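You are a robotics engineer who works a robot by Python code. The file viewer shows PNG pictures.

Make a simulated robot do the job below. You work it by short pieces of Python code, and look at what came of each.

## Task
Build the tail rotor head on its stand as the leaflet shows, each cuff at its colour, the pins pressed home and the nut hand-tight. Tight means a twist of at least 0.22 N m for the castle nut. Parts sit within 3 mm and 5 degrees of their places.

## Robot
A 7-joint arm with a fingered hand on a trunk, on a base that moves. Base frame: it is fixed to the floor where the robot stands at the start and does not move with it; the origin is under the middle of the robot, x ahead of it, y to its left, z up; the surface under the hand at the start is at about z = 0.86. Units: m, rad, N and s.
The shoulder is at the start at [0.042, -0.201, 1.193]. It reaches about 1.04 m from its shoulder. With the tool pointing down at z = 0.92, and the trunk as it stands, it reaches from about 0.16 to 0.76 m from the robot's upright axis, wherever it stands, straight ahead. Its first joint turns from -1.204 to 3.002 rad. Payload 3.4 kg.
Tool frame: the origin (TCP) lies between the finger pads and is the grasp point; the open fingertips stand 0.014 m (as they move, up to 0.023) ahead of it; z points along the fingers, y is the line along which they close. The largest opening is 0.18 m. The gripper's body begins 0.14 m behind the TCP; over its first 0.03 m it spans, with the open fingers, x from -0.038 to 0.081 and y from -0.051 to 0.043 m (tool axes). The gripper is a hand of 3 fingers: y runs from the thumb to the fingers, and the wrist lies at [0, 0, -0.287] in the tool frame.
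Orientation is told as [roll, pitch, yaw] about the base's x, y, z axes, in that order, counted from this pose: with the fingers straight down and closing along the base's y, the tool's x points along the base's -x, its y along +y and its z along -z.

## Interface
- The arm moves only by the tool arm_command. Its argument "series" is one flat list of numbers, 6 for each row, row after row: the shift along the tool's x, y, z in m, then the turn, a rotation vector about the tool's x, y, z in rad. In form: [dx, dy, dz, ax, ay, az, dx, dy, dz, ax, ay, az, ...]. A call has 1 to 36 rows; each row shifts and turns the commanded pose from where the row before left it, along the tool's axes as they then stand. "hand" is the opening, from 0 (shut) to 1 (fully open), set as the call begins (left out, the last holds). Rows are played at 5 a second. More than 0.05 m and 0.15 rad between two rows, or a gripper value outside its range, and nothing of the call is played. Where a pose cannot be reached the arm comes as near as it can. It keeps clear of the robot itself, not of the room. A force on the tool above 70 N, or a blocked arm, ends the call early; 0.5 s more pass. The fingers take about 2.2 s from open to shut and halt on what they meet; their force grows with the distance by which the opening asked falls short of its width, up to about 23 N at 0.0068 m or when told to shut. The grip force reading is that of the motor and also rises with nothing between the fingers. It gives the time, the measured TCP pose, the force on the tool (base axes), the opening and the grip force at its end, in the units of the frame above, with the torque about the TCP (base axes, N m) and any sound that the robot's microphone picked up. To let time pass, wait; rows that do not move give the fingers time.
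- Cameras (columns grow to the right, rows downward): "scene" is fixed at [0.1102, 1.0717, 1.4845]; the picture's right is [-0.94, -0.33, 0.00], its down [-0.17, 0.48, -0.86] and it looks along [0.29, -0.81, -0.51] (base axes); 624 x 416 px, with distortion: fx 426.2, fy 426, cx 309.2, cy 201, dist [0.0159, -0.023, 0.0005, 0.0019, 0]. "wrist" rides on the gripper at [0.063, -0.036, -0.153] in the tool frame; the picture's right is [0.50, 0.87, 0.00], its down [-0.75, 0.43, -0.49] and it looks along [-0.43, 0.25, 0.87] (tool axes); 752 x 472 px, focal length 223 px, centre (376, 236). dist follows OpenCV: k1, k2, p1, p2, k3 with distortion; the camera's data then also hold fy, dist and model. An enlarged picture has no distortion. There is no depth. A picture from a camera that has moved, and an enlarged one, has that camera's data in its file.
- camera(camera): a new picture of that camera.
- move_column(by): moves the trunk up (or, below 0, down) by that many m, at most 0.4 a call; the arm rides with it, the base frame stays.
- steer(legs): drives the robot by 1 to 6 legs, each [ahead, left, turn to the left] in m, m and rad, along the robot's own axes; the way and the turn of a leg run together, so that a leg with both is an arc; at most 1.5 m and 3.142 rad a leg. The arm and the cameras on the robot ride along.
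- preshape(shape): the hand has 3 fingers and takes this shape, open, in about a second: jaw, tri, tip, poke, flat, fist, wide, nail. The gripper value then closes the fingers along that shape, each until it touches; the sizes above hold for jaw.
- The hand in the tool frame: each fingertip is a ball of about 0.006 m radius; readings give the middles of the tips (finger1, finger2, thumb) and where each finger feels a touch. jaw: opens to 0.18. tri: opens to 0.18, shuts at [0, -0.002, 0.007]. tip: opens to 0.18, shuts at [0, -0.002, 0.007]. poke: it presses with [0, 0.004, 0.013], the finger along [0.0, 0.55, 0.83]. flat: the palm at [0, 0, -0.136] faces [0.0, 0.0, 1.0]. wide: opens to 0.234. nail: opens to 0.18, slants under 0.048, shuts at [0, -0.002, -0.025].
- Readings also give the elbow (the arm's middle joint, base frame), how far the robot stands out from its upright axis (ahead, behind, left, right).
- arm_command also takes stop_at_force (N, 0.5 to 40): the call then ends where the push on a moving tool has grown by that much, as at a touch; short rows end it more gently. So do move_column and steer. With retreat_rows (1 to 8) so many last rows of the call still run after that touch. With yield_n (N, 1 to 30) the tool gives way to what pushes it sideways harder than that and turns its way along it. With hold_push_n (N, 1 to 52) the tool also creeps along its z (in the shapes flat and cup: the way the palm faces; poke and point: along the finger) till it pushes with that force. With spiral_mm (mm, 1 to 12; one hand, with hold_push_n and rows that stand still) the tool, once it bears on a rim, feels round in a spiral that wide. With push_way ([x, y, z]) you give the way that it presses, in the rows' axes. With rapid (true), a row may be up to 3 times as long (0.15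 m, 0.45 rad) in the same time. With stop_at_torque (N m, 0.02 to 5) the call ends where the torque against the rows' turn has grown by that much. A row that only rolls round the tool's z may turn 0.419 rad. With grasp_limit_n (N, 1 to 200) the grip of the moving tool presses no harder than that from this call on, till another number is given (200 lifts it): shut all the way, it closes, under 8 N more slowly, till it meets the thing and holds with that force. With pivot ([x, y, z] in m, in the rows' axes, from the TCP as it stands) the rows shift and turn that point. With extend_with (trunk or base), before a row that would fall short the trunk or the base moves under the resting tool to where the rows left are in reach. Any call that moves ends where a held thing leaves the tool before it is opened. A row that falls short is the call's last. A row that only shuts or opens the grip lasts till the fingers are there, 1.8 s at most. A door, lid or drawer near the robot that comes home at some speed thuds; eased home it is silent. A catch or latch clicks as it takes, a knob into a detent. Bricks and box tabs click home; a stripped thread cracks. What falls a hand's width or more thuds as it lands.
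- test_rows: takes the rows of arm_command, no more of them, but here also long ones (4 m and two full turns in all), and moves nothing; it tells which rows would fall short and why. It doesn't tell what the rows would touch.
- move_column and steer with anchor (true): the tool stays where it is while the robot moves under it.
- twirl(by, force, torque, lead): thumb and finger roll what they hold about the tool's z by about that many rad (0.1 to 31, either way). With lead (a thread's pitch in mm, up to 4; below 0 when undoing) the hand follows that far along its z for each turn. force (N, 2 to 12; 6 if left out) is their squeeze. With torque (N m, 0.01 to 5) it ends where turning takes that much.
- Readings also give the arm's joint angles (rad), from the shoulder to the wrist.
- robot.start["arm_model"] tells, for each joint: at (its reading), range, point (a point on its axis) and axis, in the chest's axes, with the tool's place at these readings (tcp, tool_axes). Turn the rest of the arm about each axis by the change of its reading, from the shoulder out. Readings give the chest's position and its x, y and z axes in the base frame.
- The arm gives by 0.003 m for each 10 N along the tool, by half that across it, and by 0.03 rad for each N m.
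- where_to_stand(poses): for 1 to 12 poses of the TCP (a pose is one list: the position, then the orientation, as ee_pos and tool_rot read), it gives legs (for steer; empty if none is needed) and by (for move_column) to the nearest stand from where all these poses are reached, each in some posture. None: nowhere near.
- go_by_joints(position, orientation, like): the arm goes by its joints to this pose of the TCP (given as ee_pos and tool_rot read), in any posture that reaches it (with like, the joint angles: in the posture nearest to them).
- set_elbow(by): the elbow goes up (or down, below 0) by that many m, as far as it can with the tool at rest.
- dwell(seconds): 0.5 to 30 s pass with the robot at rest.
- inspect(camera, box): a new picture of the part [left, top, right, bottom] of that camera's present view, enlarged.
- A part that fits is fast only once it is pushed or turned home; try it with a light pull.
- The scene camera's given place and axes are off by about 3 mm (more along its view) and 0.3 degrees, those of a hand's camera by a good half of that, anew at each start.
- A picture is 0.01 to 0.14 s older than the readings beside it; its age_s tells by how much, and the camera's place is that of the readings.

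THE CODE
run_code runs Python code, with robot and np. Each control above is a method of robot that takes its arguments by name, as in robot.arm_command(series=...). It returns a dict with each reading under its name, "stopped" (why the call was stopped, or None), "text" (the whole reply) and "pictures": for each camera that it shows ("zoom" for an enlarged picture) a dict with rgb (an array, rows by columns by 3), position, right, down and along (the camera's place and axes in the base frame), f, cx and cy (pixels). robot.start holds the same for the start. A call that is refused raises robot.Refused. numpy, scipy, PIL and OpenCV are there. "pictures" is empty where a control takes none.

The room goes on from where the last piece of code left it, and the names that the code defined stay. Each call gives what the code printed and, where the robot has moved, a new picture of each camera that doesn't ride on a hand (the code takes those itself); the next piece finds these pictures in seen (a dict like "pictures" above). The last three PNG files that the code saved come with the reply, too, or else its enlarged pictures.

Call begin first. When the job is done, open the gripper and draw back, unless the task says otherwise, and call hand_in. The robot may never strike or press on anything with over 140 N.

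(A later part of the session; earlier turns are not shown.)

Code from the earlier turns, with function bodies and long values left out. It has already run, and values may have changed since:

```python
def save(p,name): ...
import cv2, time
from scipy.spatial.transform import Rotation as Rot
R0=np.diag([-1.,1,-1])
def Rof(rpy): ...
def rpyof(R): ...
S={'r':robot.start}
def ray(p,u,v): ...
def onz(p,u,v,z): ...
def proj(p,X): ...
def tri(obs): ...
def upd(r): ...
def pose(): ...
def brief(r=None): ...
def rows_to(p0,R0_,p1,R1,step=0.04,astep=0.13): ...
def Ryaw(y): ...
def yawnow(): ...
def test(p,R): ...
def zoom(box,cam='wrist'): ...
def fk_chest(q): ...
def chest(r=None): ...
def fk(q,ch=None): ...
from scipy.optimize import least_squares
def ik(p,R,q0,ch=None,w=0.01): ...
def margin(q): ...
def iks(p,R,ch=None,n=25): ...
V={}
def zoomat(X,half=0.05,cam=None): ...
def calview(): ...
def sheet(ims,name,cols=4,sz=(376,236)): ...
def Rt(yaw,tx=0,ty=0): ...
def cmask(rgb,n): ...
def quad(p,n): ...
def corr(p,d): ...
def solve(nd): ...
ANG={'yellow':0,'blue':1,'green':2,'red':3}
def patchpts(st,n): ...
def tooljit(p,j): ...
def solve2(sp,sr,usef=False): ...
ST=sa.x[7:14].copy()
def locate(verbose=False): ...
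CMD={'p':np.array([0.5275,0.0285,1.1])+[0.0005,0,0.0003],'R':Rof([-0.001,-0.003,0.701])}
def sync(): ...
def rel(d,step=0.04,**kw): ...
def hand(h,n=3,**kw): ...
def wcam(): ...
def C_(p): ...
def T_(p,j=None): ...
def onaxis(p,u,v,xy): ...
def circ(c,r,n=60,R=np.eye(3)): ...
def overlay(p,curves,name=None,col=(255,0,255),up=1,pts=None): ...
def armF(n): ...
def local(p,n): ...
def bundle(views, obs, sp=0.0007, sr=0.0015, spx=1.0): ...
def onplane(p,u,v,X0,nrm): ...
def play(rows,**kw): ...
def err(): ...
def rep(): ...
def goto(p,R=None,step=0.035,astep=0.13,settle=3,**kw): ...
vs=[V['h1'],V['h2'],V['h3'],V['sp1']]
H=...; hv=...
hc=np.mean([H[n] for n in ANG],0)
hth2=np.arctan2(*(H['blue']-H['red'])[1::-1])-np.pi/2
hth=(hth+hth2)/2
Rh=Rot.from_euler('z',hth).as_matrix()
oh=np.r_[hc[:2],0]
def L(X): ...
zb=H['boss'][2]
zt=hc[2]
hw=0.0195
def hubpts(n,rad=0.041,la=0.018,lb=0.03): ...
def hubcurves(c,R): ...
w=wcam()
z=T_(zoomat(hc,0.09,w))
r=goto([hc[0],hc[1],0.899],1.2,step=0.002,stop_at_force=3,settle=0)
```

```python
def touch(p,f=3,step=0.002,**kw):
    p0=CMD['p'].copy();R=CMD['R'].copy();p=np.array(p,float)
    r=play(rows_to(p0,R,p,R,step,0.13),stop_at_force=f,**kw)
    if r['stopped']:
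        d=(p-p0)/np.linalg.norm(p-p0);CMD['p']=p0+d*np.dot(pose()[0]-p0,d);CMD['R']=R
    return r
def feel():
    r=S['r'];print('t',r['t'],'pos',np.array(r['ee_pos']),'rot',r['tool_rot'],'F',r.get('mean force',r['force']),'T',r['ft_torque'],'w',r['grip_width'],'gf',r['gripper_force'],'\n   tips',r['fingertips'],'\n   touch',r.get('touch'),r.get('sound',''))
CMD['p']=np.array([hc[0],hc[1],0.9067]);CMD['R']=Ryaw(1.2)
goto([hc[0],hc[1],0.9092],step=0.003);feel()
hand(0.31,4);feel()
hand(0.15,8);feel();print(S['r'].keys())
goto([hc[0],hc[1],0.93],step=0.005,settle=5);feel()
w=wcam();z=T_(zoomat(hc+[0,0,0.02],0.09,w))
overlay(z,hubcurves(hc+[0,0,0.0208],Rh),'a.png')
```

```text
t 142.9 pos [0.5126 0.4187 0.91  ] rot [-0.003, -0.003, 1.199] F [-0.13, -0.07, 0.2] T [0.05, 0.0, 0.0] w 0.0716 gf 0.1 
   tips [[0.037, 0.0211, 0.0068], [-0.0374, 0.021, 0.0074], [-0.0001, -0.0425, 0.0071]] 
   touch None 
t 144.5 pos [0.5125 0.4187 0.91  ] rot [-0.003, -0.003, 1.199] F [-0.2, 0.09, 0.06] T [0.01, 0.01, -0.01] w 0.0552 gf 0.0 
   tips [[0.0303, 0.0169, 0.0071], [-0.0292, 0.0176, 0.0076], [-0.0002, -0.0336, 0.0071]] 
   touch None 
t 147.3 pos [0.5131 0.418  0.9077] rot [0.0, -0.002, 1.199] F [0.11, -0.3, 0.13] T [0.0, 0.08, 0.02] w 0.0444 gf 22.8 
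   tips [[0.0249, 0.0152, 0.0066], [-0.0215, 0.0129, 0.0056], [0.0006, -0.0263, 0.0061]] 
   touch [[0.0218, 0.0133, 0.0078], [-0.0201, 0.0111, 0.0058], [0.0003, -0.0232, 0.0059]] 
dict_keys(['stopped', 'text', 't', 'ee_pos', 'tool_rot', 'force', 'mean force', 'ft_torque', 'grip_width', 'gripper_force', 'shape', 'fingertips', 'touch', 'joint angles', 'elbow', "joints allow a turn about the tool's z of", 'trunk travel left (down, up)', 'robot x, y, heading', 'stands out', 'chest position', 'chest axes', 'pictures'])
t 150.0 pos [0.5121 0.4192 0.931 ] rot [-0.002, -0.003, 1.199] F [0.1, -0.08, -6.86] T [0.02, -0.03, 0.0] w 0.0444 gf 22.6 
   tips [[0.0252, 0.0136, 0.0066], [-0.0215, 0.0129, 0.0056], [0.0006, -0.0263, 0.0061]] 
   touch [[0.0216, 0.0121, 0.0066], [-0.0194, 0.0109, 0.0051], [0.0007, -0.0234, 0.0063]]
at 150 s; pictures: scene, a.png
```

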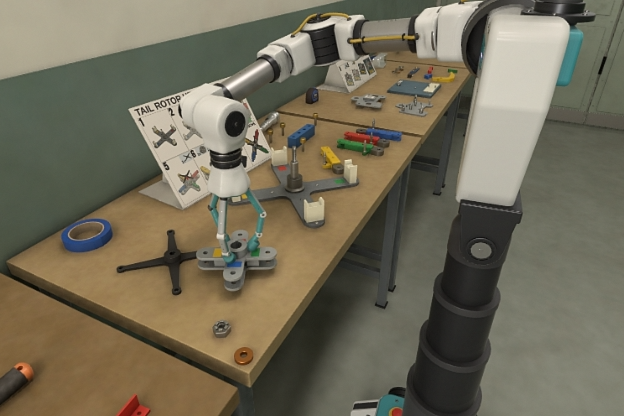

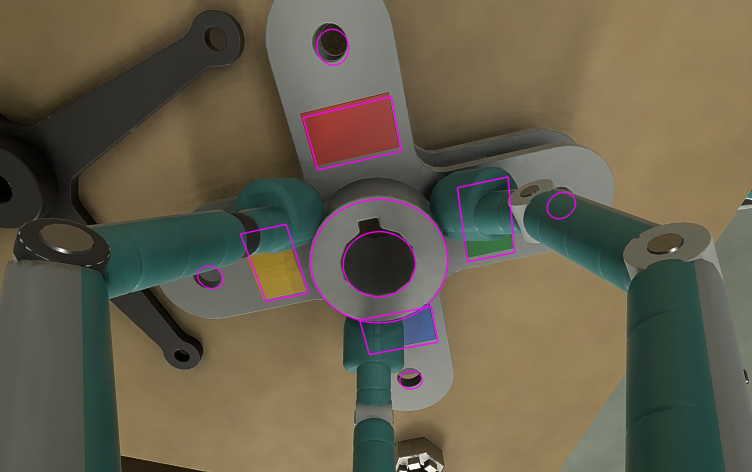

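```python
from scipy.ndimage import map_coordinates
def densify(cv,ds=0.001):
    out=[];tan=[]
    for a,b in zip(cv[:-1],cv[1:]):
        Ln=np.linalg.norm(b-a);n=max(1,int(round(Ln/ds)))
        for k in range(n): out.append(a+(b-a)*(k+0.5)/n);tan.append((b-a)/Ln)
    return np.array(out),np.array(tan)
def tealmask(rgb):
    h=cv2.cvtColor(cv2.GaussianBlur(rgb,(5,5),0),cv2.COLOR_RGB2HSV).astype(int)
    m=((h[...,0]>80)&(h[...,0]<98)&(h[...,1]>70)).astype(np.uint8)
    m=cv2.morphologyEx(m,cv2.MORPH_OPEN,np.ones((5,5),np.uint8))
    return cv2.dilate(m,np.ones((9,9),np.uint8))>0
def edgefit(pics,curves,c,R,rng=(10,6,4,3),prior=(0.005,0.005,0.005,0.05,0.05,0.1),minG=3.0,ds=0.001,verbose=True):
    if isinstance(pics,dict): pics=[pics]
    D=[densify(np.array(cv,float),ds) for cv in curves];P=np.vstack([d[0] for d in D]);Tn=np.vstack([d[1] for d in D])
    ims=[cv2.GaussianBlur(p['rgb'].astype(np.float32),(0,0),0.8) for p in pics];ms=[tealmask(p['rgb']) for p in pics]
    x=np.zeros(6);prior=np.array(prior)
    def tf(x,Q): return c+x[:3]+Q@(Rot.from_rotvec(x[3:]).as_matrix()@R).T
    for rg in rng:
        M=[]
        for p,im,m in zip(pics,ims,ms):
            U=proj(p,tf(x,P));U2=proj(p,tf(x,P+Tn*1e-4));t=U2-U;t/=np.linalg.norm(t,axis=1)[:,None];nn=np.stack([-t[:,1],t[:,0]],1)
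            Hh,W=m.shape;ok=(U[:,0]>rg+2)&(U[:,0]<W-rg-3)&(U[:,1]>rg+2)&(U[:,1]<Hh-rg-3)
            ok[ok]&=~m[U[ok,1].round().astype(int),U[ok,0].round().astype(int)]
            s=np.arange(-rg-1,rg+1.01,0.5);G=U[ok,None]+s[None,:,None]*nn[ok,None]
            pr=np.stack([map_coordinates(im[...,k],[G[...,1],G[...,0]],order=1) for k in range(3)],-1)
            g=np.linalg.norm(pr[:,2:]-pr[:,:-2],axis=-1);s2=s[1:-1]
            gw=g*np.exp(-0.5*(s2/(rg*1.0))**2)
            k=np.clip(gw.argmax(1),1,len(s2)-2);ii=np.arange(len(k));a,b,d=g[ii,k-1],g[ii,k],g[ii,k+1]
            off=s2[k]+0.5*np.clip(0.5*(a-d)/(a-2*b+d-1e-6),-1,1)
            good=(b>minG)&(b>=a)&(b>=d);idx=np.where(ok)[0][good]
            M.append((p,idx,U[idx]+off[good,None]*nn[idx],nn[idx]))
        def f(x): return np.concatenate([((proj(p,tf(x,P[idx]))-E)*nn).sum(1) for p,idx,E,nn in M]+[x/prior*1.0])
        so=least_squares(f,x,loss='cauchy',f_scale=max(0.6,rg/5),x_scale=1e-3);x=so.x
    res=so.fun[:-6]
    if verbose: print('edgefit n',len(res),'inl',int((abs(res)<1).sum()),'med',np.median(abs(res)).round(2),'dx',(x*1000).round(1))
    return c+x[:3],Rot.from_rotvec(x[3:]).as_matrix()@R
def place(curves,c,R): return [c+np.array(x)@R.T for x in curves]
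HUBC=hubcurves(np.zeros(3),np.eye(3));HUBC[1]=circ([0,0,0.0193],0.013,13);HUBC.pop(1)
def Rz(a): return Rot.from_euler('z',a).as_matrix()
ch,Rhh=edgefit(z,HUBC,hc+[0,0,0.022],Rh)
print(ch,Rot.from_matrix(Rhh).as_euler('xyz'))
def inhand(c,R,pz):
    P,Rt_=pz;return Rt_.T@(c-P),Rt_.T@R
IH=inhand(ch,Rhh,z['pose']);print(IH[0],Rot.from_matrix(IH[1]@R0).as_rotvec())
overlay(z,place(HUBC,ch,Rhh),'a.png')
goto([hc[0],hc[1],1.085],step=0.02)
goto([ST[0],ST[1],1.085],1.2+ST[3]-hth,step=0.025,astep=0.05,settle=5);rep();feel()
save(wcam(),'b.png')
```

```text
edgefit n 452 inl 408 med 0.28 dx [  1.   -1.5  -0.1  -3.6 -18.8   2.9]
[0.5125 0.4172 0.9127] [-0.0102 -0.0162  0.3731]
[ 0.0018 -0.0011  0.0183] [ 0.0156 -0.0074  0.8259]
STOPPED: stopped in row 15: the held thing left the tool; the commanded pose is now the measured one
156.6 [0. 0. 0. 0. 0. 0.] [0.036, 0.3695, 1.3583] [0.0065, -0.0061, 1.0] [0.0302, 0.3773, -0.001] [1.62, 1.07, -1.585, 1.745, -1.548, 1.592, 0.81]
t 156.6 pos [0.5235 0.0965 1.0873] rot [-0.001, -0.002, 1.435] F [-0.2, -0.3, 1.9] T [-0.02, 0.0, 0.01] w 0.0176 gf 16.2 
   tips [[0.0048, 0.0014, 0.0036], [-0.0039, 0.0019, 0.0027], [0.0004, -0.0073, 0.0031]] 
   touch None
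at 157 s; pictures: scene, a.png, b.png
```

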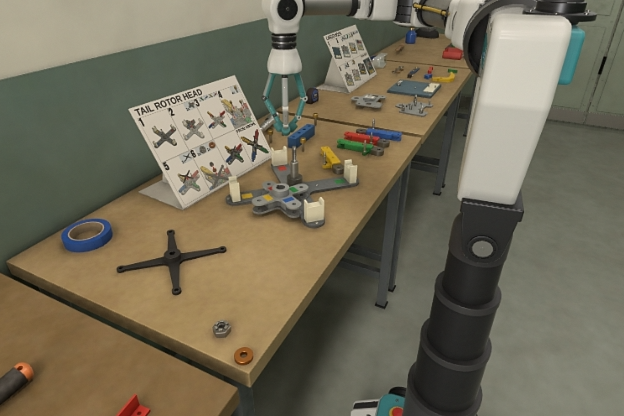

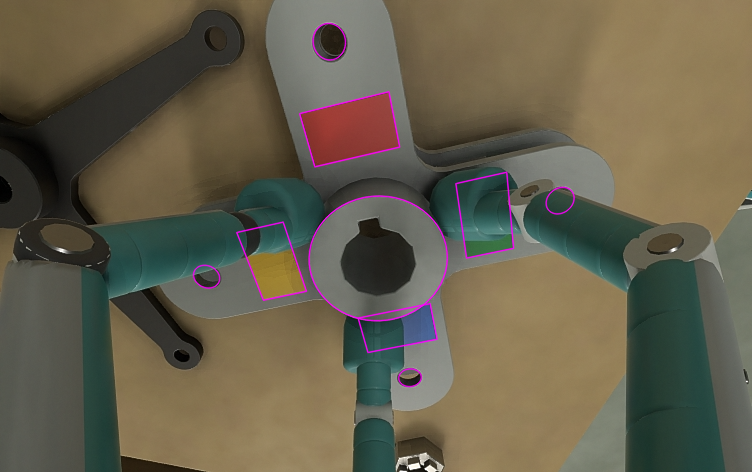

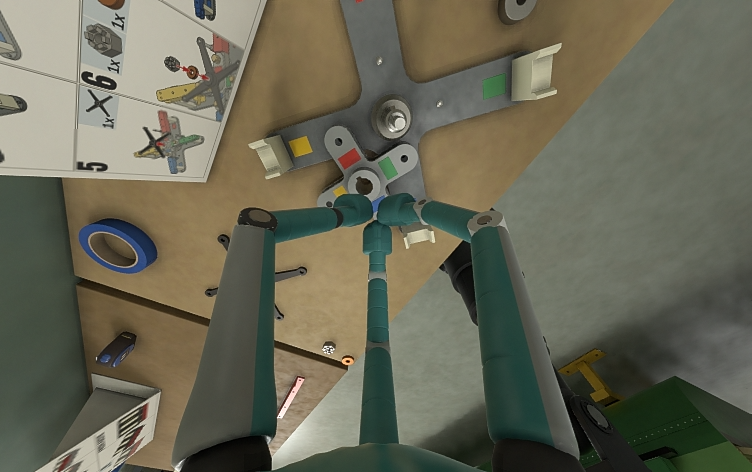

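```python
print(S['r']['text'])
hand(1.0,8)
goto([0.53,0.07,1.08],1.5)
j,n_,c_=locate();print(j*1000,n_,c_)
w=wcam();save(w,'a.png')
V['hd']=T_(zoomat([0.545,0.14,0.89],0.11,w),j);save(V['hd'],'b.png')
save(zoom([220,140,350,235],'scene'),'c.png')
```

```text
t: 156.6
ee_pos: [0.5235, 0.0965, 1.0873]
tool_rot: [-0.001, -0.002, 1.435]
force: [-0.2, -0.3, 1.9]
ft_torque: [-0.02, 0.0, 0.01]
grip_width: 0.0176
gripper_force: 16.2
shape: jaw
fingertips: [[0.0048, 0.0014, 0.0036], [-0.0039, 0.0019, 0.0027], [0.0004, -0.0073, 0.0031]]
joint angles: [1.62, 1.07, -1.585, 1.745, -1.548, 1.592, 0.81]
elbow: [0.2631, -0.1454, 1.3669]
joints allow a turn about the tool's z of: [2.094, -3.665]
trunk travel left (down, up): [-0.465, 0.077]
robot x, y, heading: [0.0302, 0.3773, -0.001]
stands out: [0.583, 0.263, 0.25, 0.604]
chest position: [0.036, 0.3695, 1.3583]
chest axes: [[1.0, -0.0007, -0.0065], [0.0007, 1.0, 0.0061], [0.0065, -0.0061, 1.0]]
heard: thud
stopped in row 15: the held thing left the tool; the commanded pose is now the measured one
[-0.0805  1.0207 -0.2807  1.3543 -0.3067  0.1938] 3 1.2117219023901429
at 162 s; pictures: scene, a.png, b.png, c.png
```

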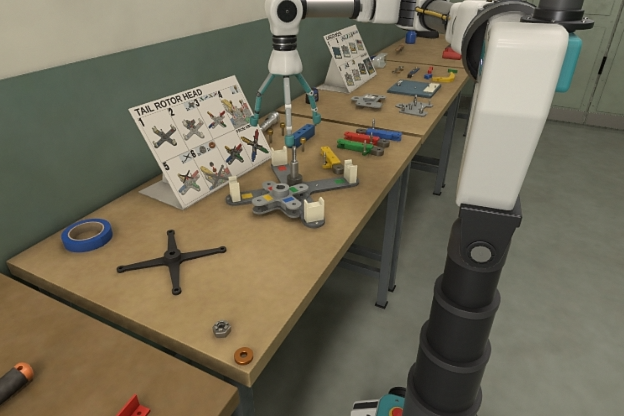

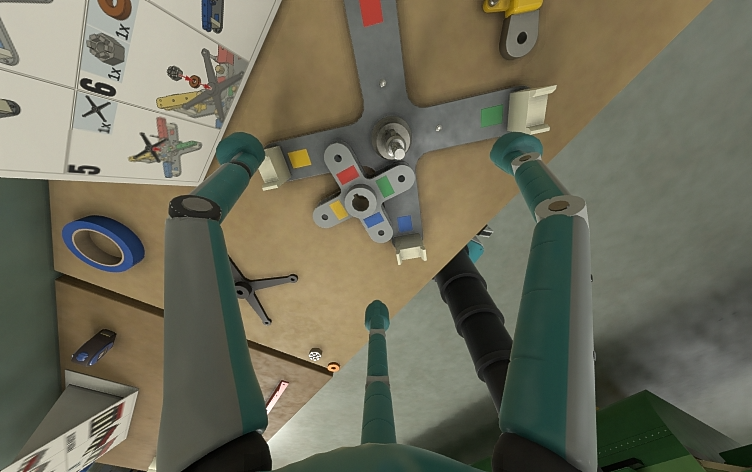

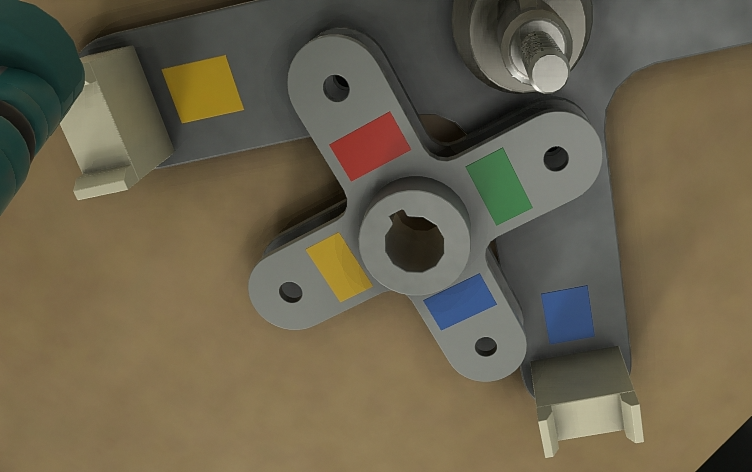

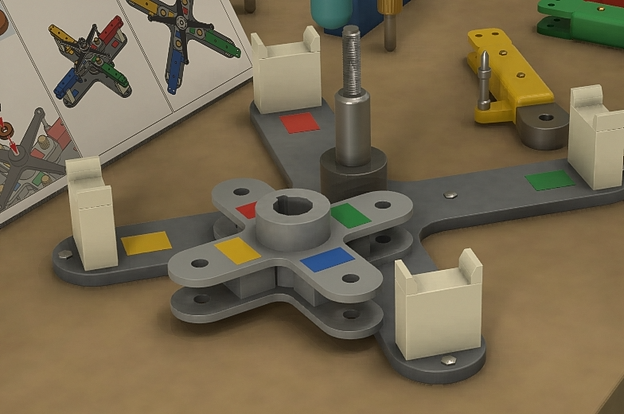

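```python
def pnp(p,model,px,c,R):
    model=np.array(model,float);px=np.array(px,float)
    s=least_squares(lambda x:np.r_[(proj(p,c+x[:3]+model@(Rot.from_rotvec(x[3:]).as_matrix()@R).T)-px).ravel(),x/np.r_[[.05]*3,[.1]*2,2]],np.zeros(6),x_scale=1e-3)
    return c+s.x[:3],Rot.from_rotvec(s.x[3:]).as_matrix()@R
hm=[[0.0681,0,0],[0,0.0681,0],[-0.0681,0,0],[0,-0.0681,0],[0,0,0.0193]]
c1,R1=pnp(V['hd'],hm,[(290,292),(486,346),(556,158),(336,88),(414,242)],np.array([0.545,0.14,0.9]),Rz(1.0))
c1,R1=edgefit(V['hd'],HUBC,c1,R1);print(c1,Rot.from_matrix(R1).as_euler('xyz'))
goto([0.53,0.13,1.06],2.4)
j,n_,c_=locate();print(j*1000,n_,c_)
V['hd2']=T_(zoomat(c1,0.09),j)
c1,R1=edgefit([V['hd'],V['hd2']],HUBC,c1,R1);print(c1,Rot.from_matrix(R1).as_euler('xyz'))
overlay(V['hd2'],place(HUBC,c1,R1),'a.png')
```

```text
edgefit n 720 inl 647 med 0.23 dx [  0.1  -0.4   1.8 -14.4  -6.8  -0.5]
[0.5321 0.1229 0.9016] [-0.0047  0.0027  0.936 ]
[ 0.1847 -0.2365  0.1428 -0.674   0.6281  2.1201] 4 4.722021356064513
edgefit n 1444 inl 1300 med 0.38 dx [-0.1  0.3 -0.8  0.3  1.   0.3]
[0.532  0.1232 0.9009] [-0.0037  0.0031  0.9363]
at 165 s; pictures: scene, a.png
```

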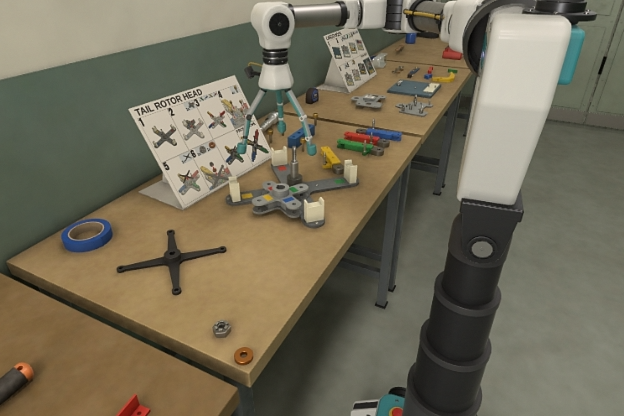

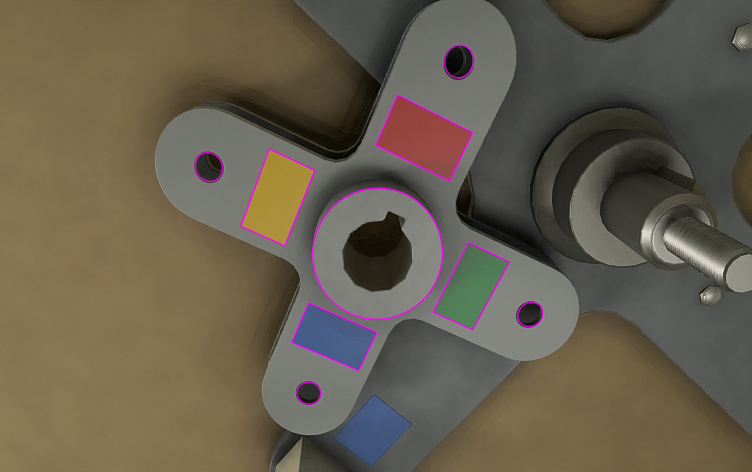

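```python
goto([c1[0],c1[1],1.06],1.0,hand=0.38)
goto([c1[0],c1[1],0.93],1.0,step=0.02);rep()
touch([c1[0],c1[1],0.908],3);feel()
zc=CMD['p'][2];rel([0,0,0.0015]);
hand(0.31,4);hand(0.0,8);feel()
def hubin(guess,verbose=True):
    P,Rt_=pose();c=P+Rt_@guess[0];R=Rt_@guess[1]
    z=T_(zoomat(c,0.085));c,R=edgefit(z,HUBC,c,R,rng=(14,8,4,3),verbose=False)
    ih=inhand(c,R,z['pose'])
    if verbose: print('t',S['r']['t'],'in hand',(ih[0]*1000).round(1),(Rot.from_matrix(ih[1]@R0).as_rotvec()*1000).round(0),'world',c,Rot.from_matrix(R).as_euler('xyz'))
    return ih,z,c,R
IH=inhand(c1,R1,pose());IH,z,_,_=hubin(IH)
rel([0,0,0.010],step=0.005,settle=2);feel()
for k in range(5):
    IH,z,c_,R_=hubin(IH);upd(robot.dwell(seconds=1.5));feel()
IH,z,c_,R_=hubin(IH);overlay(z,place(HUBC,c_,R_),'a.png')
```

```text
171.1 [ 1.7  0.8 -1.3 -1.1 -1.7  5. ] [0.0347, 0.371, 1.3518] [0.0066, -0.0049, 1.0] [0.0305, 0.3774, -0.001] [1.335, 0.97, -1.583, 1.66, -1.733, 1.375, 1.272]
STOPPED: stopped in row 9: the force on the tool changed by as much as was asked; the commanded pose now lies on the row's line, as far along as the tool got
t 173.4 pos [0.5333 0.1235 0.9167] rot [0.0, 0.0, 1.005] F [0.6, -1.1, 0.6] T [0.01, 0.02, 0.02] w 0.0683 gf 0.1 
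   tips [[0.0348, 0.0203, 0.0065], [-0.035, 0.0202, 0.0072], [-0.0005, -0.0408, 0.0069]] 
   touch [[0.0358, 0.0203, 0.0137], [-0.0376, 0.0182, 0.0141], None] 
t 178.4 pos [0.5328 0.1228 0.9164] rot [0.002, 0.0, 1.005] F [0.76, 0.04, 0.18] T [0.01, 0.05, 0.02] w 0.043 gf 22.7 
   tips [[0.0256, 0.015, 0.0074], [-0.022, 0.0131, 0.0067], [-0.0001, -0.0254, 0.0064]] 
   touch [[0.0229, 0.0135, 0.0064], [-0.0194, 0.0124, 0.0069], [0.0011, -0.0222, 0.0053]] 
t 178.4 in hand [ 1.9  1.6 15.1] [ 7.  3. 70.] world [0.5304 0.1221 0.9013] [-0.0048  0.0031  0.9352]
t 180.0 pos [0.5318 0.1254 0.9274] rot [0.0, 0.0, 1.005] F [-0.13, -0.13, -7.01] T [0.01, -0.03, 0.0] w 0.043 gf 23.0 
   tips [[0.0256, 0.015, 0.0074], [-0.0224, 0.0129, 0.0068], [-0.0001, -0.0254, 0.0064]] 
   touch [[0.0227, 0.0127, 0.0066], [-0.0192, 0.012, 0.007], [0.0002, -0.0219, 0.0065]] 
t 180.0 in hand [ 1.6  0.7 16.6] [18. -2. 69.] world [0.5304 0.1245 0.9108] [-0.0182 -0.0026  0.9358]
t 181.5 pos [0.5318 0.1253 0.9273] rot [0.0, 0.0, 1.005] F [0.13, -0.13, -6.87] T [0.02, -0.01, 0.0] w 0.043 gf 23.1 
   tips [[0.0256, 0.015, 0.0074], [-0.0224, 0.0129, 0.0068], [-0.0001, -0.0254, 0.0064]] 
   touch [[0.0224, 0.0126, 0.0077], [-0.0191, 0.012, 0.0066], [0.0001, -0.0227, 0.0061]] 
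t 181.5 in hand [ 1.5  0.8 16.6] [18. -2. 69.] world [0.5303 0.1245 0.9107] [-0.0177 -0.0022  0.9361]
t 183.0 pos [0.5318 0.1254 0.9273] rot [0.0, 0.0, 1.005] F [-0.03, -0.04, -6.87] T [-0.01, -0.03, 0.01] w 0.0429 gf 23.3 
   tips [[0.0264, 0.0148, 0.0064], [-0.0213, 0.014, 0.0074], [-0.0001, -0.0254, 0.0064]] 
   touch [[0.0226, 0.0126, 0.007], [-0.019, 0.0121, 0.0072], [0.0002, -0.0218, 0.0066]] 
t 183.0 in hand [ 1.8  0.7 16.7] [16. -3. 57.] world [0.5302 0.1243 0.9106] [-0.0154 -0.0032  0.9479]
t 184.5 pos [0.5318 0.1253 0.9273] rot [0.0, 0.0, 1.005] F [-0.09, -0.07, -6.83] T [-0.01, -0.02, -0.01] w 0.0429 gf 22.9 
   tips [[0.0264, 0.0148, 0.0064], [-0.0227, 0.0135, 0.0069], [-0.0001, -0.0254, 0.0064]] 
   touch [[0.0228, 0.0124, 0.007], [-0.0191, 0.0126, 0.0077], [0.0006, -0.0219, 0.0065]] 
t 184.5 in hand [ 1.7  0.7 16.7] [15. -2. 60.] world [0.5303 0.1243 0.9106] [-0.0151 -0.0026  0.9448]
t 186.0 pos [0.5318 0.1253 0.9273] rot [0.0, 0.0, 1.005] F [0.11, 0.17, -6.75] T [-0.03, 0.01, -0.01] w 0.043 gf 23.2 
   tips [[0.0249, 0.0152, 0.0071], [-0.0227, 0.0135, 0.0069], [-0.0001, -0.0254, 0.0064]] 
   touch [[0.0227, 0.0129, 0.0069], [-0.0189, 0.0119, 0.0073], [-0.0001, -0.022, 0.0056]] 
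t 186.0 in hand [ 1.6  0.8 16.7] [14. -1. 66.] world [0.5303 0.1244 0.9106] [-0.014  -0.0019  0.9391]
t 187.5 pos [0.5318 0.1254 0.9273] rot [0.0, 0.0, 1.005] F [-0.25, -0.03, -6.9] T [0.06, 0.0, 0.02] w 0.043 gf 23.3 
   tips [[0.0249, 0.0152, 0.0071], [-0.0227, 0.0135, 0.0069], [-0.0001, -0.0254, 0.0064]] 
   touch [[0.0228, 0.0125, 0.007], [-0.0191, 0.0116, 0.0068], [0.0001, -0.0218, 0.0058]] 
t 187.5 in hand [ 1.7  0.7 16.7] [15. -1. 66.] world [0.5303 0.1244 0.9106] [-0.0146 -0.0011  0.9388]
at 188 s; pictures: scene, a.png
```

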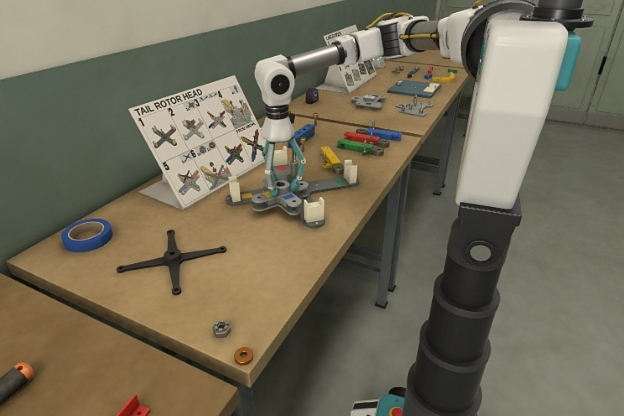

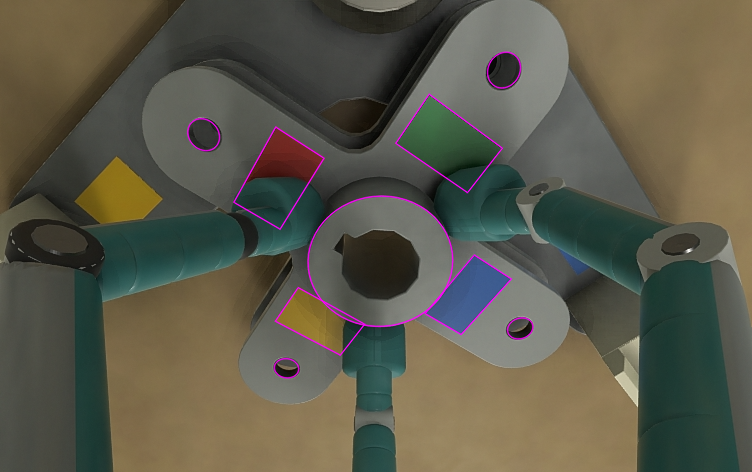

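```python
def chk():
    global IH
    IH,z,c_,R_=hubin(IH);print('     ',S['r']['fingertips'],S['r']['grip_width'],S['r']['gripper_force']);return z,c_,R_
rel([0,0,0.015],step=0.003,settle=2);chk()
rel([0.015,0.02,0],step=0.003,settle=2);chk()
rel([0.015,0.02,-0.005],step=0.008,settle=2);chk()
rel([-0.015,-0.02,0],step=0.008,settle=2);chk()
rel([0,0,0.02],step=0.02,settle=2);chk()
rel([0,0,-0.02],step=0.02,settle=2);chk()
rel([0.015,0.02,0],step=0.025,settle=2);chk()
rel([-0.015,-0.02,0],step=0.025,settle=2);chk()
```

```text
t 189.4 in hand [ 2.6  1.3 15. ] [ 3. -3. 62.] world [0.5317 0.1229 0.927 ] [-0.0028 -0.0033  0.9433]
      [[0.0249, 0.0152, 0.0071], [-0.0219, 0.0134, 0.0074], [0.0004, -0.0263, 0.0074]] 0.0421 22.9
t 192.2 in hand [ 1.3  0.6 18.3] [ 2.  1. 69.] world [0.5466 0.1424 0.9258] [-0.002   0.0013  0.9361]
      [[0.0249, 0.0152, 0.0071], [-0.0222, 0.0131, 0.0066], [0.0004, -0.0263, 0.0074]] 0.0427 23.0
t 194.2 in hand [ 1.   1.1 16.2] [ 1.  2. 66.] world [0.561  0.1635 0.9206] [-0.0013  0.0023  0.9393]
      [[0.0246, 0.0153, 0.0069], [-0.0222, 0.0131, 0.0066], [0.0004, -0.0263, 0.0074]] 0.0425 22.7
t 195.8 in hand [ 1.8  0.8 15.7] [ 1.  5. 66.] world [0.5454 0.1425 0.9204] [-0.0017  0.0053  0.9389]
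      [[0.0245, 0.0147, 0.0068], [-0.0222, 0.0131, 0.0066], [0.0004, -0.0263, 0.0074]] 0.0424 23.3
t 197.3 in hand [ 0.8  0.8 17.2] [ 3.  4. 65.] world [0.547  0.142  0.9398] [-0.0026  0.0044  0.9396]
      [[0.0245, 0.0147, 0.0068], [-0.0222, 0.0131, 0.0066], [0.0004, -0.0263, 0.0074]] 0.0424 23.5
t 198.6 in hand [ 3.4  0.4 15.3] [ 1.  3. 66.] world [0.5457 0.1427 0.9216] [-0.0016  0.0029  0.9386]
      [[0.0245, 0.0147, 0.0068], [-0.0222, 0.0131, 0.0066], [0.0004, -0.0263, 0.0074]] 0.0424 23.4
t 200.1 in hand [ 1.1  3.4 15.3] [ 1.  1. 65.] world [0.5604 0.164  0.9212] [-0.0008  0.0011  0.9401]
      [[0.0258, 0.0141, 0.0072], [-0.0222, 0.0131, 0.0066], [0.0004, -0.0263, 0.0074]] 0.0428 23.1
t 202.3 in hand [ 0.5 -0.5 16.1] [ 2.  2. 72.] world [0.5468 0.1434 0.9213] [-0.002   0.002   0.9327]
      [[0.0252, 0.0146, 0.0069], [-0.0222, 0.0131, 0.0066], [0.0004, -0.0263, 0.0074]] 0.0428 23.0
at 202 s; pictures: scene, 429_zoom.png, 433_zoom.png, 437_zoom.png
```

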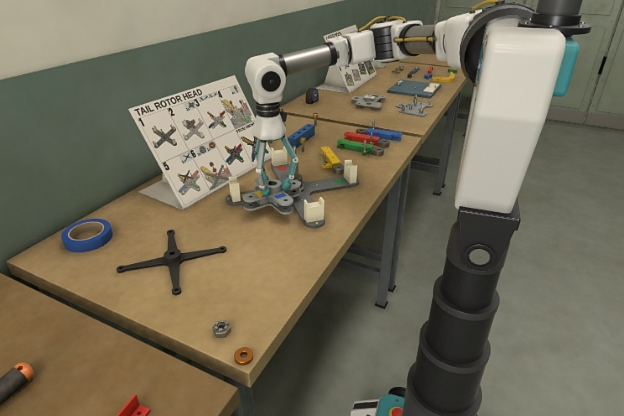

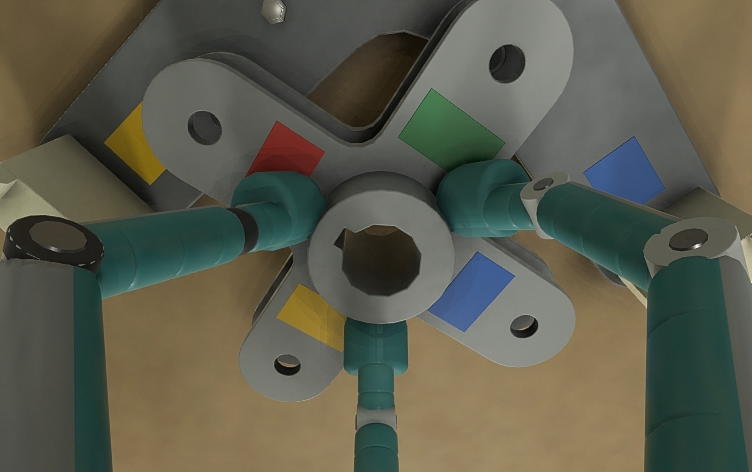

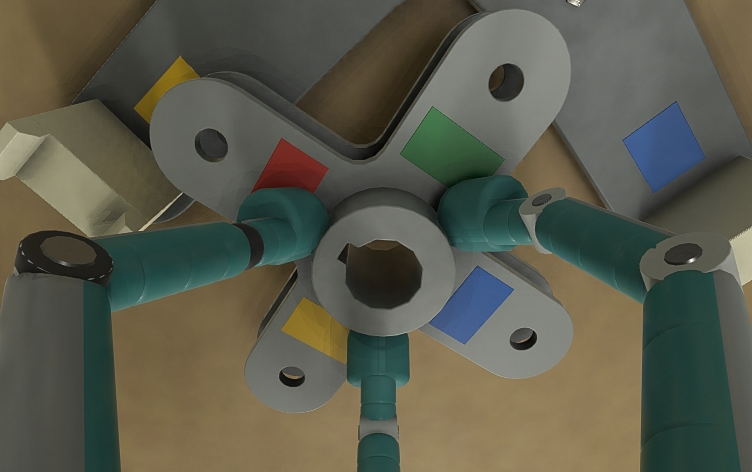

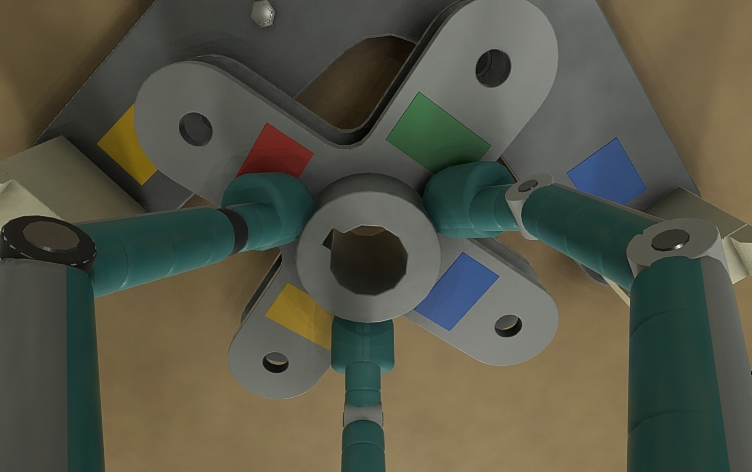

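```python
chk()
for k in range(2): upd(robot.dwell(seconds=1.5));z,_,_=chk();print(z['age_s'],S['r']['ee_pos'])
rel([0.01,0.01,0],step=0.003,settle=2);z,_,_=chk();print(z['age_s'],S['r']['ee_pos'])
for k in range(2): upd(robot.dwell(seconds=1.5));z,_,_=chk();print(z['age_s'],S['r']['ee_pos'])
rel([0,0,0.01],step=0.003,settle=2);z,_,_=chk();print(z['age_s'],S['r']['ee_pos'])
for k in range(2): upd(robot.dwell(seconds=1.5));z,_,_=chk();print(z['age_s'],S['r']['ee_pos'])
save(wcam(),'a.png')
```

```text
t 202.3 in hand [ 0.5 -0.5 16.1] [ 2.  2. 72.] world [0.5467 0.1434 0.9213] [-0.0017  0.0024  0.9326]
      [[0.0252, 0.0146, 0.0069], [-0.0222, 0.0131, 0.0066], [0.0004, -0.0263, 0.0074]] 0.0428 23.0
t 203.8 in hand [ 0.5 -0.6 16. ] [-1.  2. 71.] world [0.5468 0.1433 0.9214] [0.0004 0.0019 0.9338]
      [[0.0246, 0.0134, 0.0075], [-0.0222, 0.0131, 0.0066], [0.0004, -0.0263, 0.0074]] 0.0425 23.4
0.101 [0.5466, 0.144, 0.9374]
t 205.3 in hand [ 0.5 -0.5 16.1] [-0.  3. 68.] world [0.5467 0.1433 0.9213] [0.0002 0.003  0.937 ]
      [[0.0246, 0.0134, 0.0075], [-0.0222, 0.0131, 0.0066], [0.0004, -0.0263, 0.0074]] 0.0425 23.2
0.097 [0.5466, 0.144, 0.9374]
t 208.0 in hand [ 3.7  1.3 15.4] [ 1.  4. 64.] world [0.5546 0.1519 0.9218] [-0.0016  0.0041  0.9413]
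      [[0.0246, 0.0134, 0.0075], [-0.0222, 0.0131, 0.0066], [0.0004, -0.0263, 0.0074]] 0.043 22.8
0.107 [0.5577, 0.1543, 0.9372]
t 209.5 in hand [ 3.5  1.2 15.4] [ 0.  4. 68.] world [0.5548 0.152  0.9218] [-0.0004  0.0036  0.9368]
      [[0.0246, 0.0134, 0.0075], [-0.0222, 0.0131, 0.0066], [0.0004, -0.0263, 0.0074]] 0.043 22.7
0.103 [0.5577, 0.1543, 0.9372]
t 211.0 in hand [ 3.5  1.2 15.4] [ 1.  3. 68.] world [0.5548 0.152  0.9218] [-0.0011  0.0034  0.9367]
      [[0.0246, 0.0134, 0.0075], [-0.0222, 0.0131, 0.0066], [0.0004, -0.0263, 0.0074]] 0.043 22.9
0.099 [0.5577, 0.1543, 0.9372]
t 213.4 in hand [-0.1  1.5 17.4] [-1.  3. 66.] world [0.5545 0.154  0.9308] [0.0004 0.003  0.9393]
      [[0.0246, 0.0134, 0.0075], [-0.0222, 0.0131, 0.0066], [0.0004, -0.0263, 0.0074]] 0.043 22.6
0.092 [0.5557, 0.1532, 0.9482]
t 214.9 in hand [ 0.1  1.6 17.3] [ 1.  4. 61.] world [0.5543 0.1541 0.9309] [-0.0006  0.0037  0.9443]
      [[0.0246, 0.0134, 0.0075], [-0.0222, 0.0131, 0.0066], [0.0, -0.0267, 0.0063]] 0.043 23.0
0.088 [0.5557, 0.1533, 0.9482]
t 216.4 in hand [-0.1  1.6 17.3] [-0.  3. 67.] world [0.5544 0.1542 0.9309] [0.0001 0.0029 0.9385]
      [[0.0251, 0.015, 0.0072], [-0.0222, 0.0131, 0.0066], [0.0, -0.0267, 0.0063]] 0.043 23.1
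0.084 [0.5557, 0.1533, 0.9482]
at 216 s; pictures: scene, a.png
```

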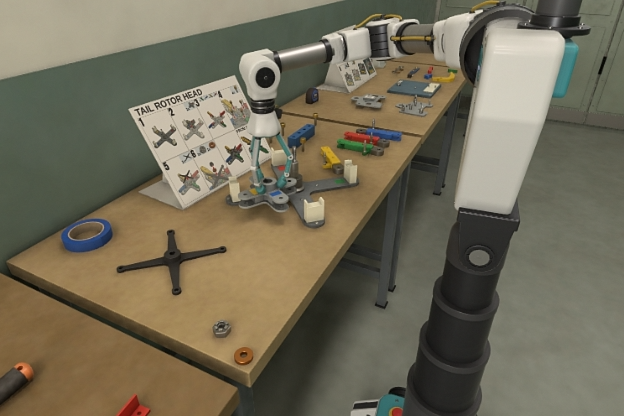

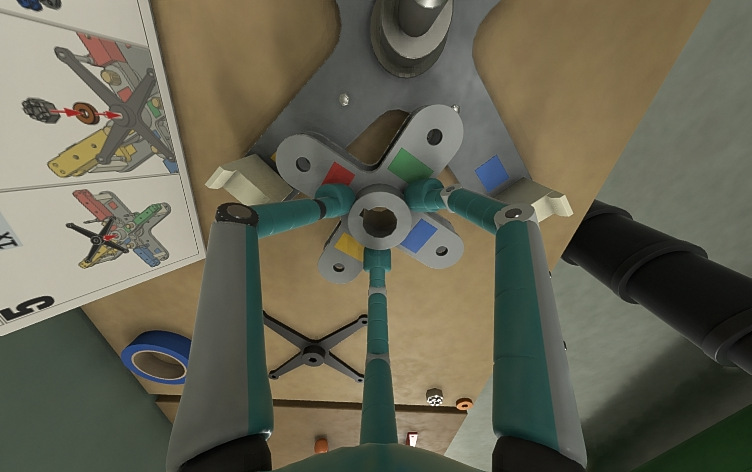

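```python
IH0=(np.array([0.0016,0.001,0.0161]),IH[1])
rel([0,0,0.035],step=0.006,settle=2);chk()
goto(CMD['p'],Rz(ST[3]-0.938)@CMD['R'],astep=0.04,settle=2);chk()
rel([0,0,0.04],step=0.006,settle=2);chk()
rel([0,0,1.066-CMD['p'][2]],step=0.006,settle=2);z,c_,R_=chk();feel()
save(wcam(),'a.png')
```

```text
t 219.2 in hand [ 1.2  1.6 15.6] [-2.  1. 67.] world [0.5556 0.1539 0.9675] [0.0019 0.0015 0.9382]
      [[0.0253, 0.0146, 0.007], [-0.0222, 0.0131, 0.0066], [0.0001, -0.0262, 0.0069]] 0.0424 22.9
t 222.2 in hand [ 1.3  2.1 16.9] [ 1.  2. 66.] world [0.5554 0.1553 0.966 ] [0.0017 0.0034 0.6632]
      [[0.0253, 0.0146, 0.007], [-0.0222, 0.0131, 0.0066], [0.0001, -0.0262, 0.0069]] 0.043 23.1
t 225.2 in hand [ 0.1  2.1 15.3] [ 1.  1. 67.] world [0.5547 0.1544 1.0068] [0.002  0.0026 0.6618]
      [[0.0253, 0.0146, 0.007], [-0.0222, 0.0131, 0.0066], [0.0001, -0.0262, 0.0069]] 0.043 22.8
t 228.4 in hand [ 1.5  1.5 15.3] [ 1.  2. 65.] world [0.5545 0.1542 1.0488] [0.0014 0.0034 0.6637]
      [[0.0253, 0.0146, 0.007], [-0.0222, 0.0131, 0.0066], [0.0001, -0.0262, 0.0069]] 0.043 22.9
t 228.4 pos [0.5567 0.1541 1.0641] rot [0.003, 0.001, 0.729] F [-0.12, 0.06, -6.76] T [-0.01, -0.04, 0.01] w 0.043 gf 22.9 
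   tips [[0.0253, 0.0146, 0.007], [-0.0222, 0.0131, 0.0066], [0.0001, -0.0262, 0.0069]] 
   touch [[0.0227, 0.0132, 0.0074], [-0.0195, 0.0114, 0.0073], [0.0007, -0.0229, 0.0074]]
at 228 s; pictures: scene, a.png
```

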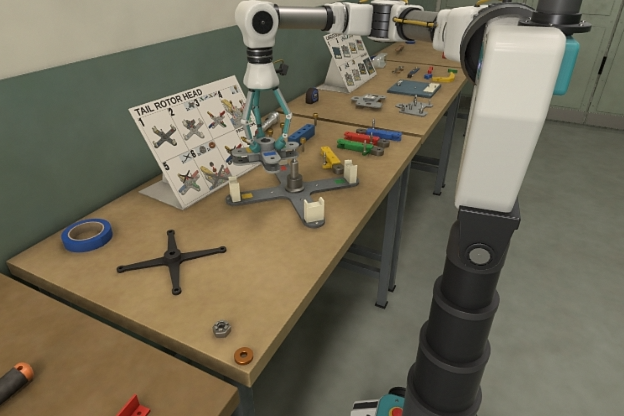

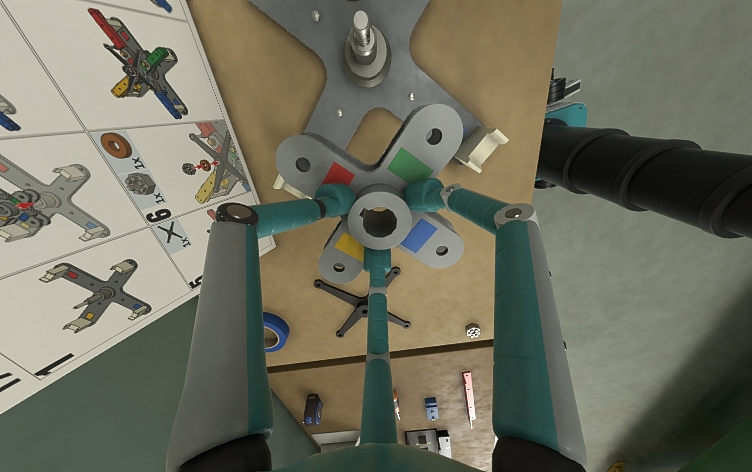

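```python
def rect(x0,x1,y0,y1,z): return np.array([[x0,y0,z],[x1,y0,z],[x1,y1,z],[x0,y1,z],[x0,y0,z]],float)
STANDC=[]
for k in range(4):
    Rk=Rz(k*np.pi/2)
    for cv in [rect(0.13,0.16,-0.0119,0.0119,ST[2]),rect(0.168,0.1898,0.0202,0.0238,0.927),rect(0.168,0.1898,-0.0238,-0.0202,0.927)]:
        STANDC.append(cv@Rk.T)
SO=np.array([ST[0],ST[1],0]);SR=Rz(ST[3])
def standfix(w=None,extra=None,verbose=True,curves=None,half=0.035):
    # returns function that moves a picture's camera so that the stand is at its nominal place
    w=w or wcam();pics=[]
    for n in ANG:
        o_,Rm=armF(n);X=o_+Rm@[0.16,0,0.89];u=proj(w,X)[0]
        if 20<u[0]<730 and 10<u[1]<460 and np.dot(X-w['position'],w['along'])>0.05: pics.append(T_(zoomat(X,half,w)))
    if extra: pics+=extra
    cc=np.array([0,0,0.9]);cv=[x-cc for x in (curves or STANDC)]
    c,R=edgefit(pics,cv,SO+cc,SR,rng=(12,6,4,3),prior=(0.002,0.002,0.002,0.003,0.003,0.003),verbose=verbose)
    dR=SR@R.T;dt=SO+cc-dR@c
    def fix(p):
        q=dict(p);q['position']=dR@p['position']+dt
        for k in('right','down','along'): q[k]=dR@p[k]
        return q
    return fix,[fix(p) for p in pics]
off=CMD['R']@np.array([0.0015,0.0012,0])
goto([ST[0]-off[0],ST[1]-off[1],1.066],step=0.006);chk()
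touch([CMD['p'][0],CMD['p'][1],1.02],3,step=0.004);hand(0,3);feel()
def hubrel():
    fix,pics=standfix()
    P,Rt_=pose();c=P+Rt_@IH0[0];R=Rt_@IH0[1]
    z=fix(T_(zoomat(c,0.085)));c,R=edgefit(z,HUBC,c,R,rng=(14,8,4,3),verbose=False)
    cb=c+R@[0,0,-0.031]
    print('bottom centre off (mm)',((cb-SO)[:2]*1000).round(1),'z',cb[2].round(4),'rot (mrad)',(Rot.from_matrix(R@SR.T).as_rotvec()*1000).round(0))
    return cb,R,z,pics
cb,R_,z,pics=hubrel()
overlay(z,place(HUBC,cb+R_@[0,0,0.031],R_)+[circ([ST[0],ST[1],1.005],0.005)],'a.png')
sheet([overlay(p,place(STANDC,SO,SR)) for p in pics],'b.png',2,(752,472))
```

```text
t 234.6 in hand [ 2.3  0.5 16.6] [ 2.  2. 66.] world [0.5265 0.0287 1.0485] [0.0004 0.003  0.6632]
      [[0.0253, 0.0146, 0.007], [-0.0222, 0.0131, 0.0066], [0.0001, -0.0262, 0.0069]] 0.043 22.9
t 238.8 pos [0.5294 0.0312 1.0199] rot [0.003, 0.001, 0.729] F [0.16, 0.09, -6.92] T [0.01, -0.03, 0.01] w 0.0427 gf 23.0 
   tips [[0.0253, 0.0146, 0.007], [-0.0222, 0.0131, 0.0066], [0.0001, -0.0262, 0.0069]] 
   touch [[0.0228, 0.0124, 0.0077], [-0.0192, 0.0104, 0.007], [0.0003, -0.0229, 0.0071]] 
edgefit n 514 inl 415 med 0.33 dx [-1.2 -0.8  0.3  0.2 -0.6 -1.6]
bottom centre off (mm) [0.2 0.6] z 0.9719 rot (mrad) [-1.  2.  6.]
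at 239 s; pictures: scene, a.png, b.png
```

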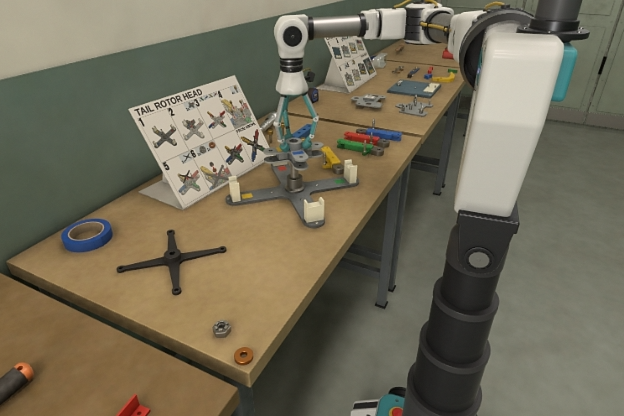

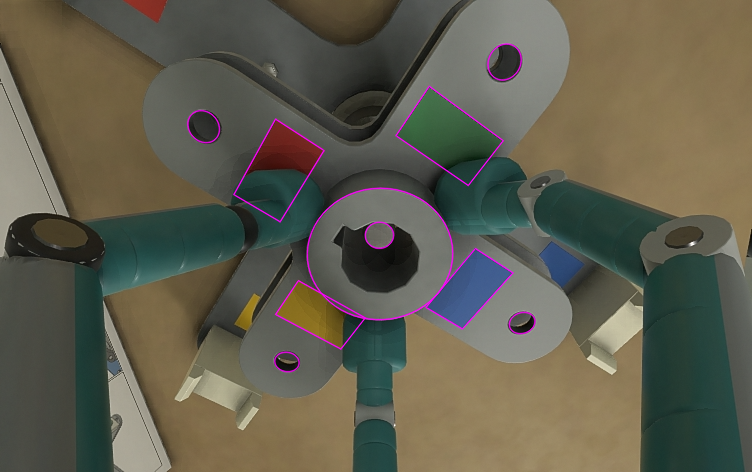

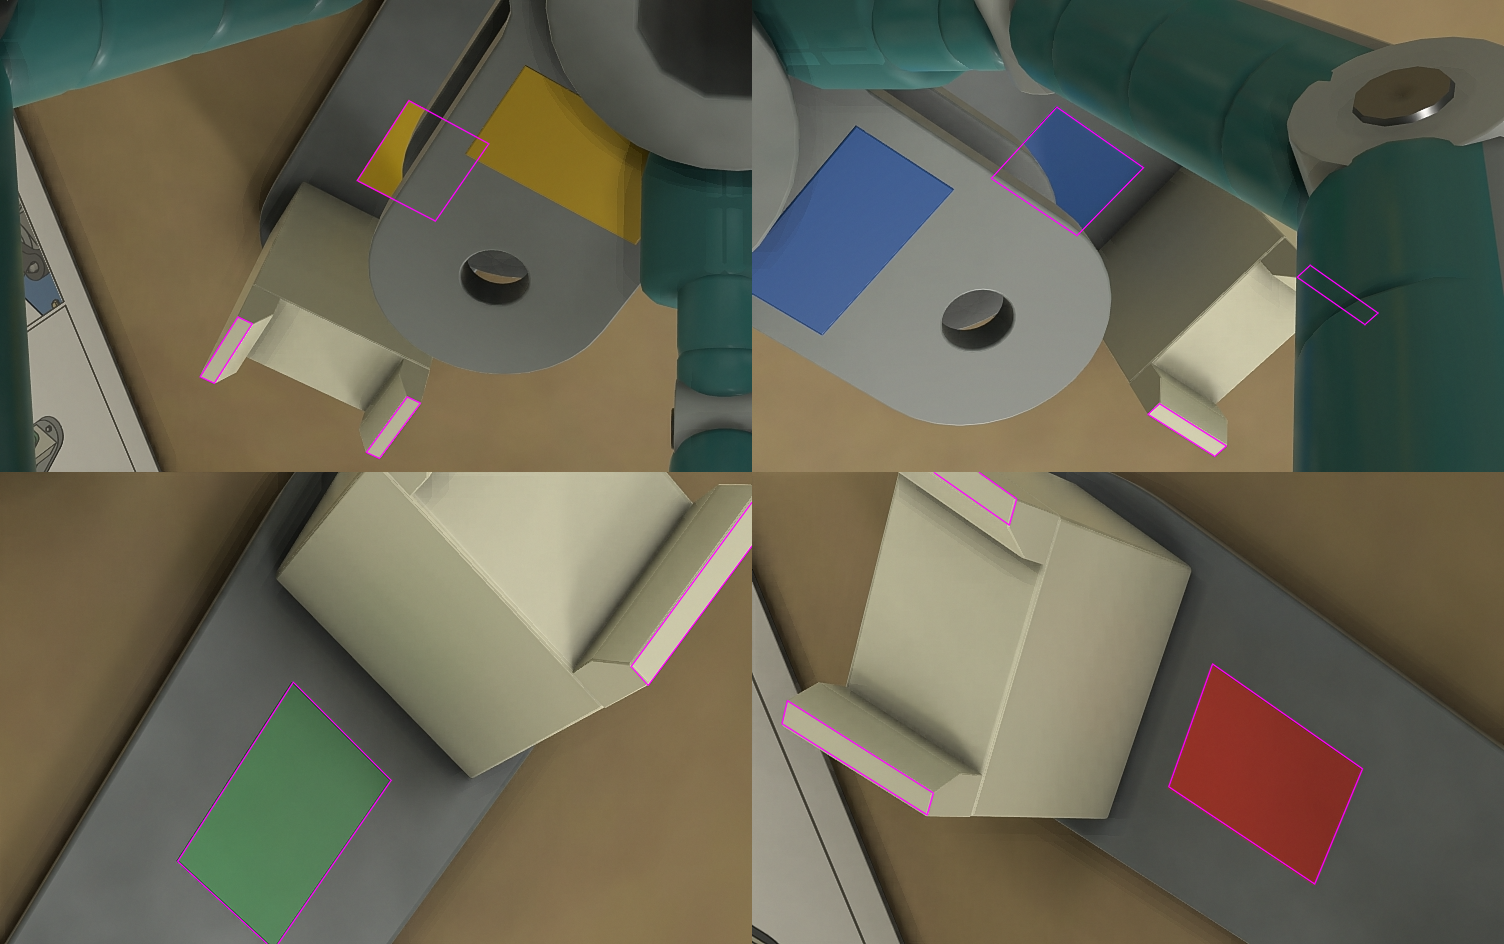

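```python
goto(CMD['p']+[-0.0002,-0.0006,-0.006],Rz(-0.006)@CMD['R'],step=0.003)
r=touch([CMD['p'][0],CMD['p'][1],0.95],5,step=0.002);hand(0,3);feel()
cb,R_,z,pics=hubrel()
overlay(z,place(HUBC,cb+R_@[0,0,0.031],R_)+[circ([ST[0],ST[1],1.005],0.005)],'a.png')
```

```text
STOPPED: stopped in row 31: the force on the tool changed by as much as was asked; the commanded pose now lies on the row's line, as far along as the tool got
t 249.1 pos [0.5297 0.028  0.9588] rot [0.003, 0.003, 0.718] F [0.69, -0.34, -4.46] T [-0.04, 0.02, -0.01] w 0.0431 gf 22.5 
   tips [[0.0253, 0.0146, 0.007], [-0.0221, 0.0121, 0.0079], [0.0001, -0.0262, 0.0069]] 
   touch [[0.0236, 0.0117, 0.0074], [-0.0187, 0.0108, 0.0071], [0.0, -0.0229, 0.0076]] 
edgefit n 312 inl 247 med 0.27 dx [ 0.4  0.6  0.1  2.4 -3.  -2.2]
bottom centre off (mm) [-0.3 -0. ] z 0.9105 rot (mrad) [-6.  2. -5.]
at 249 s; pictures: scene, a.png
```

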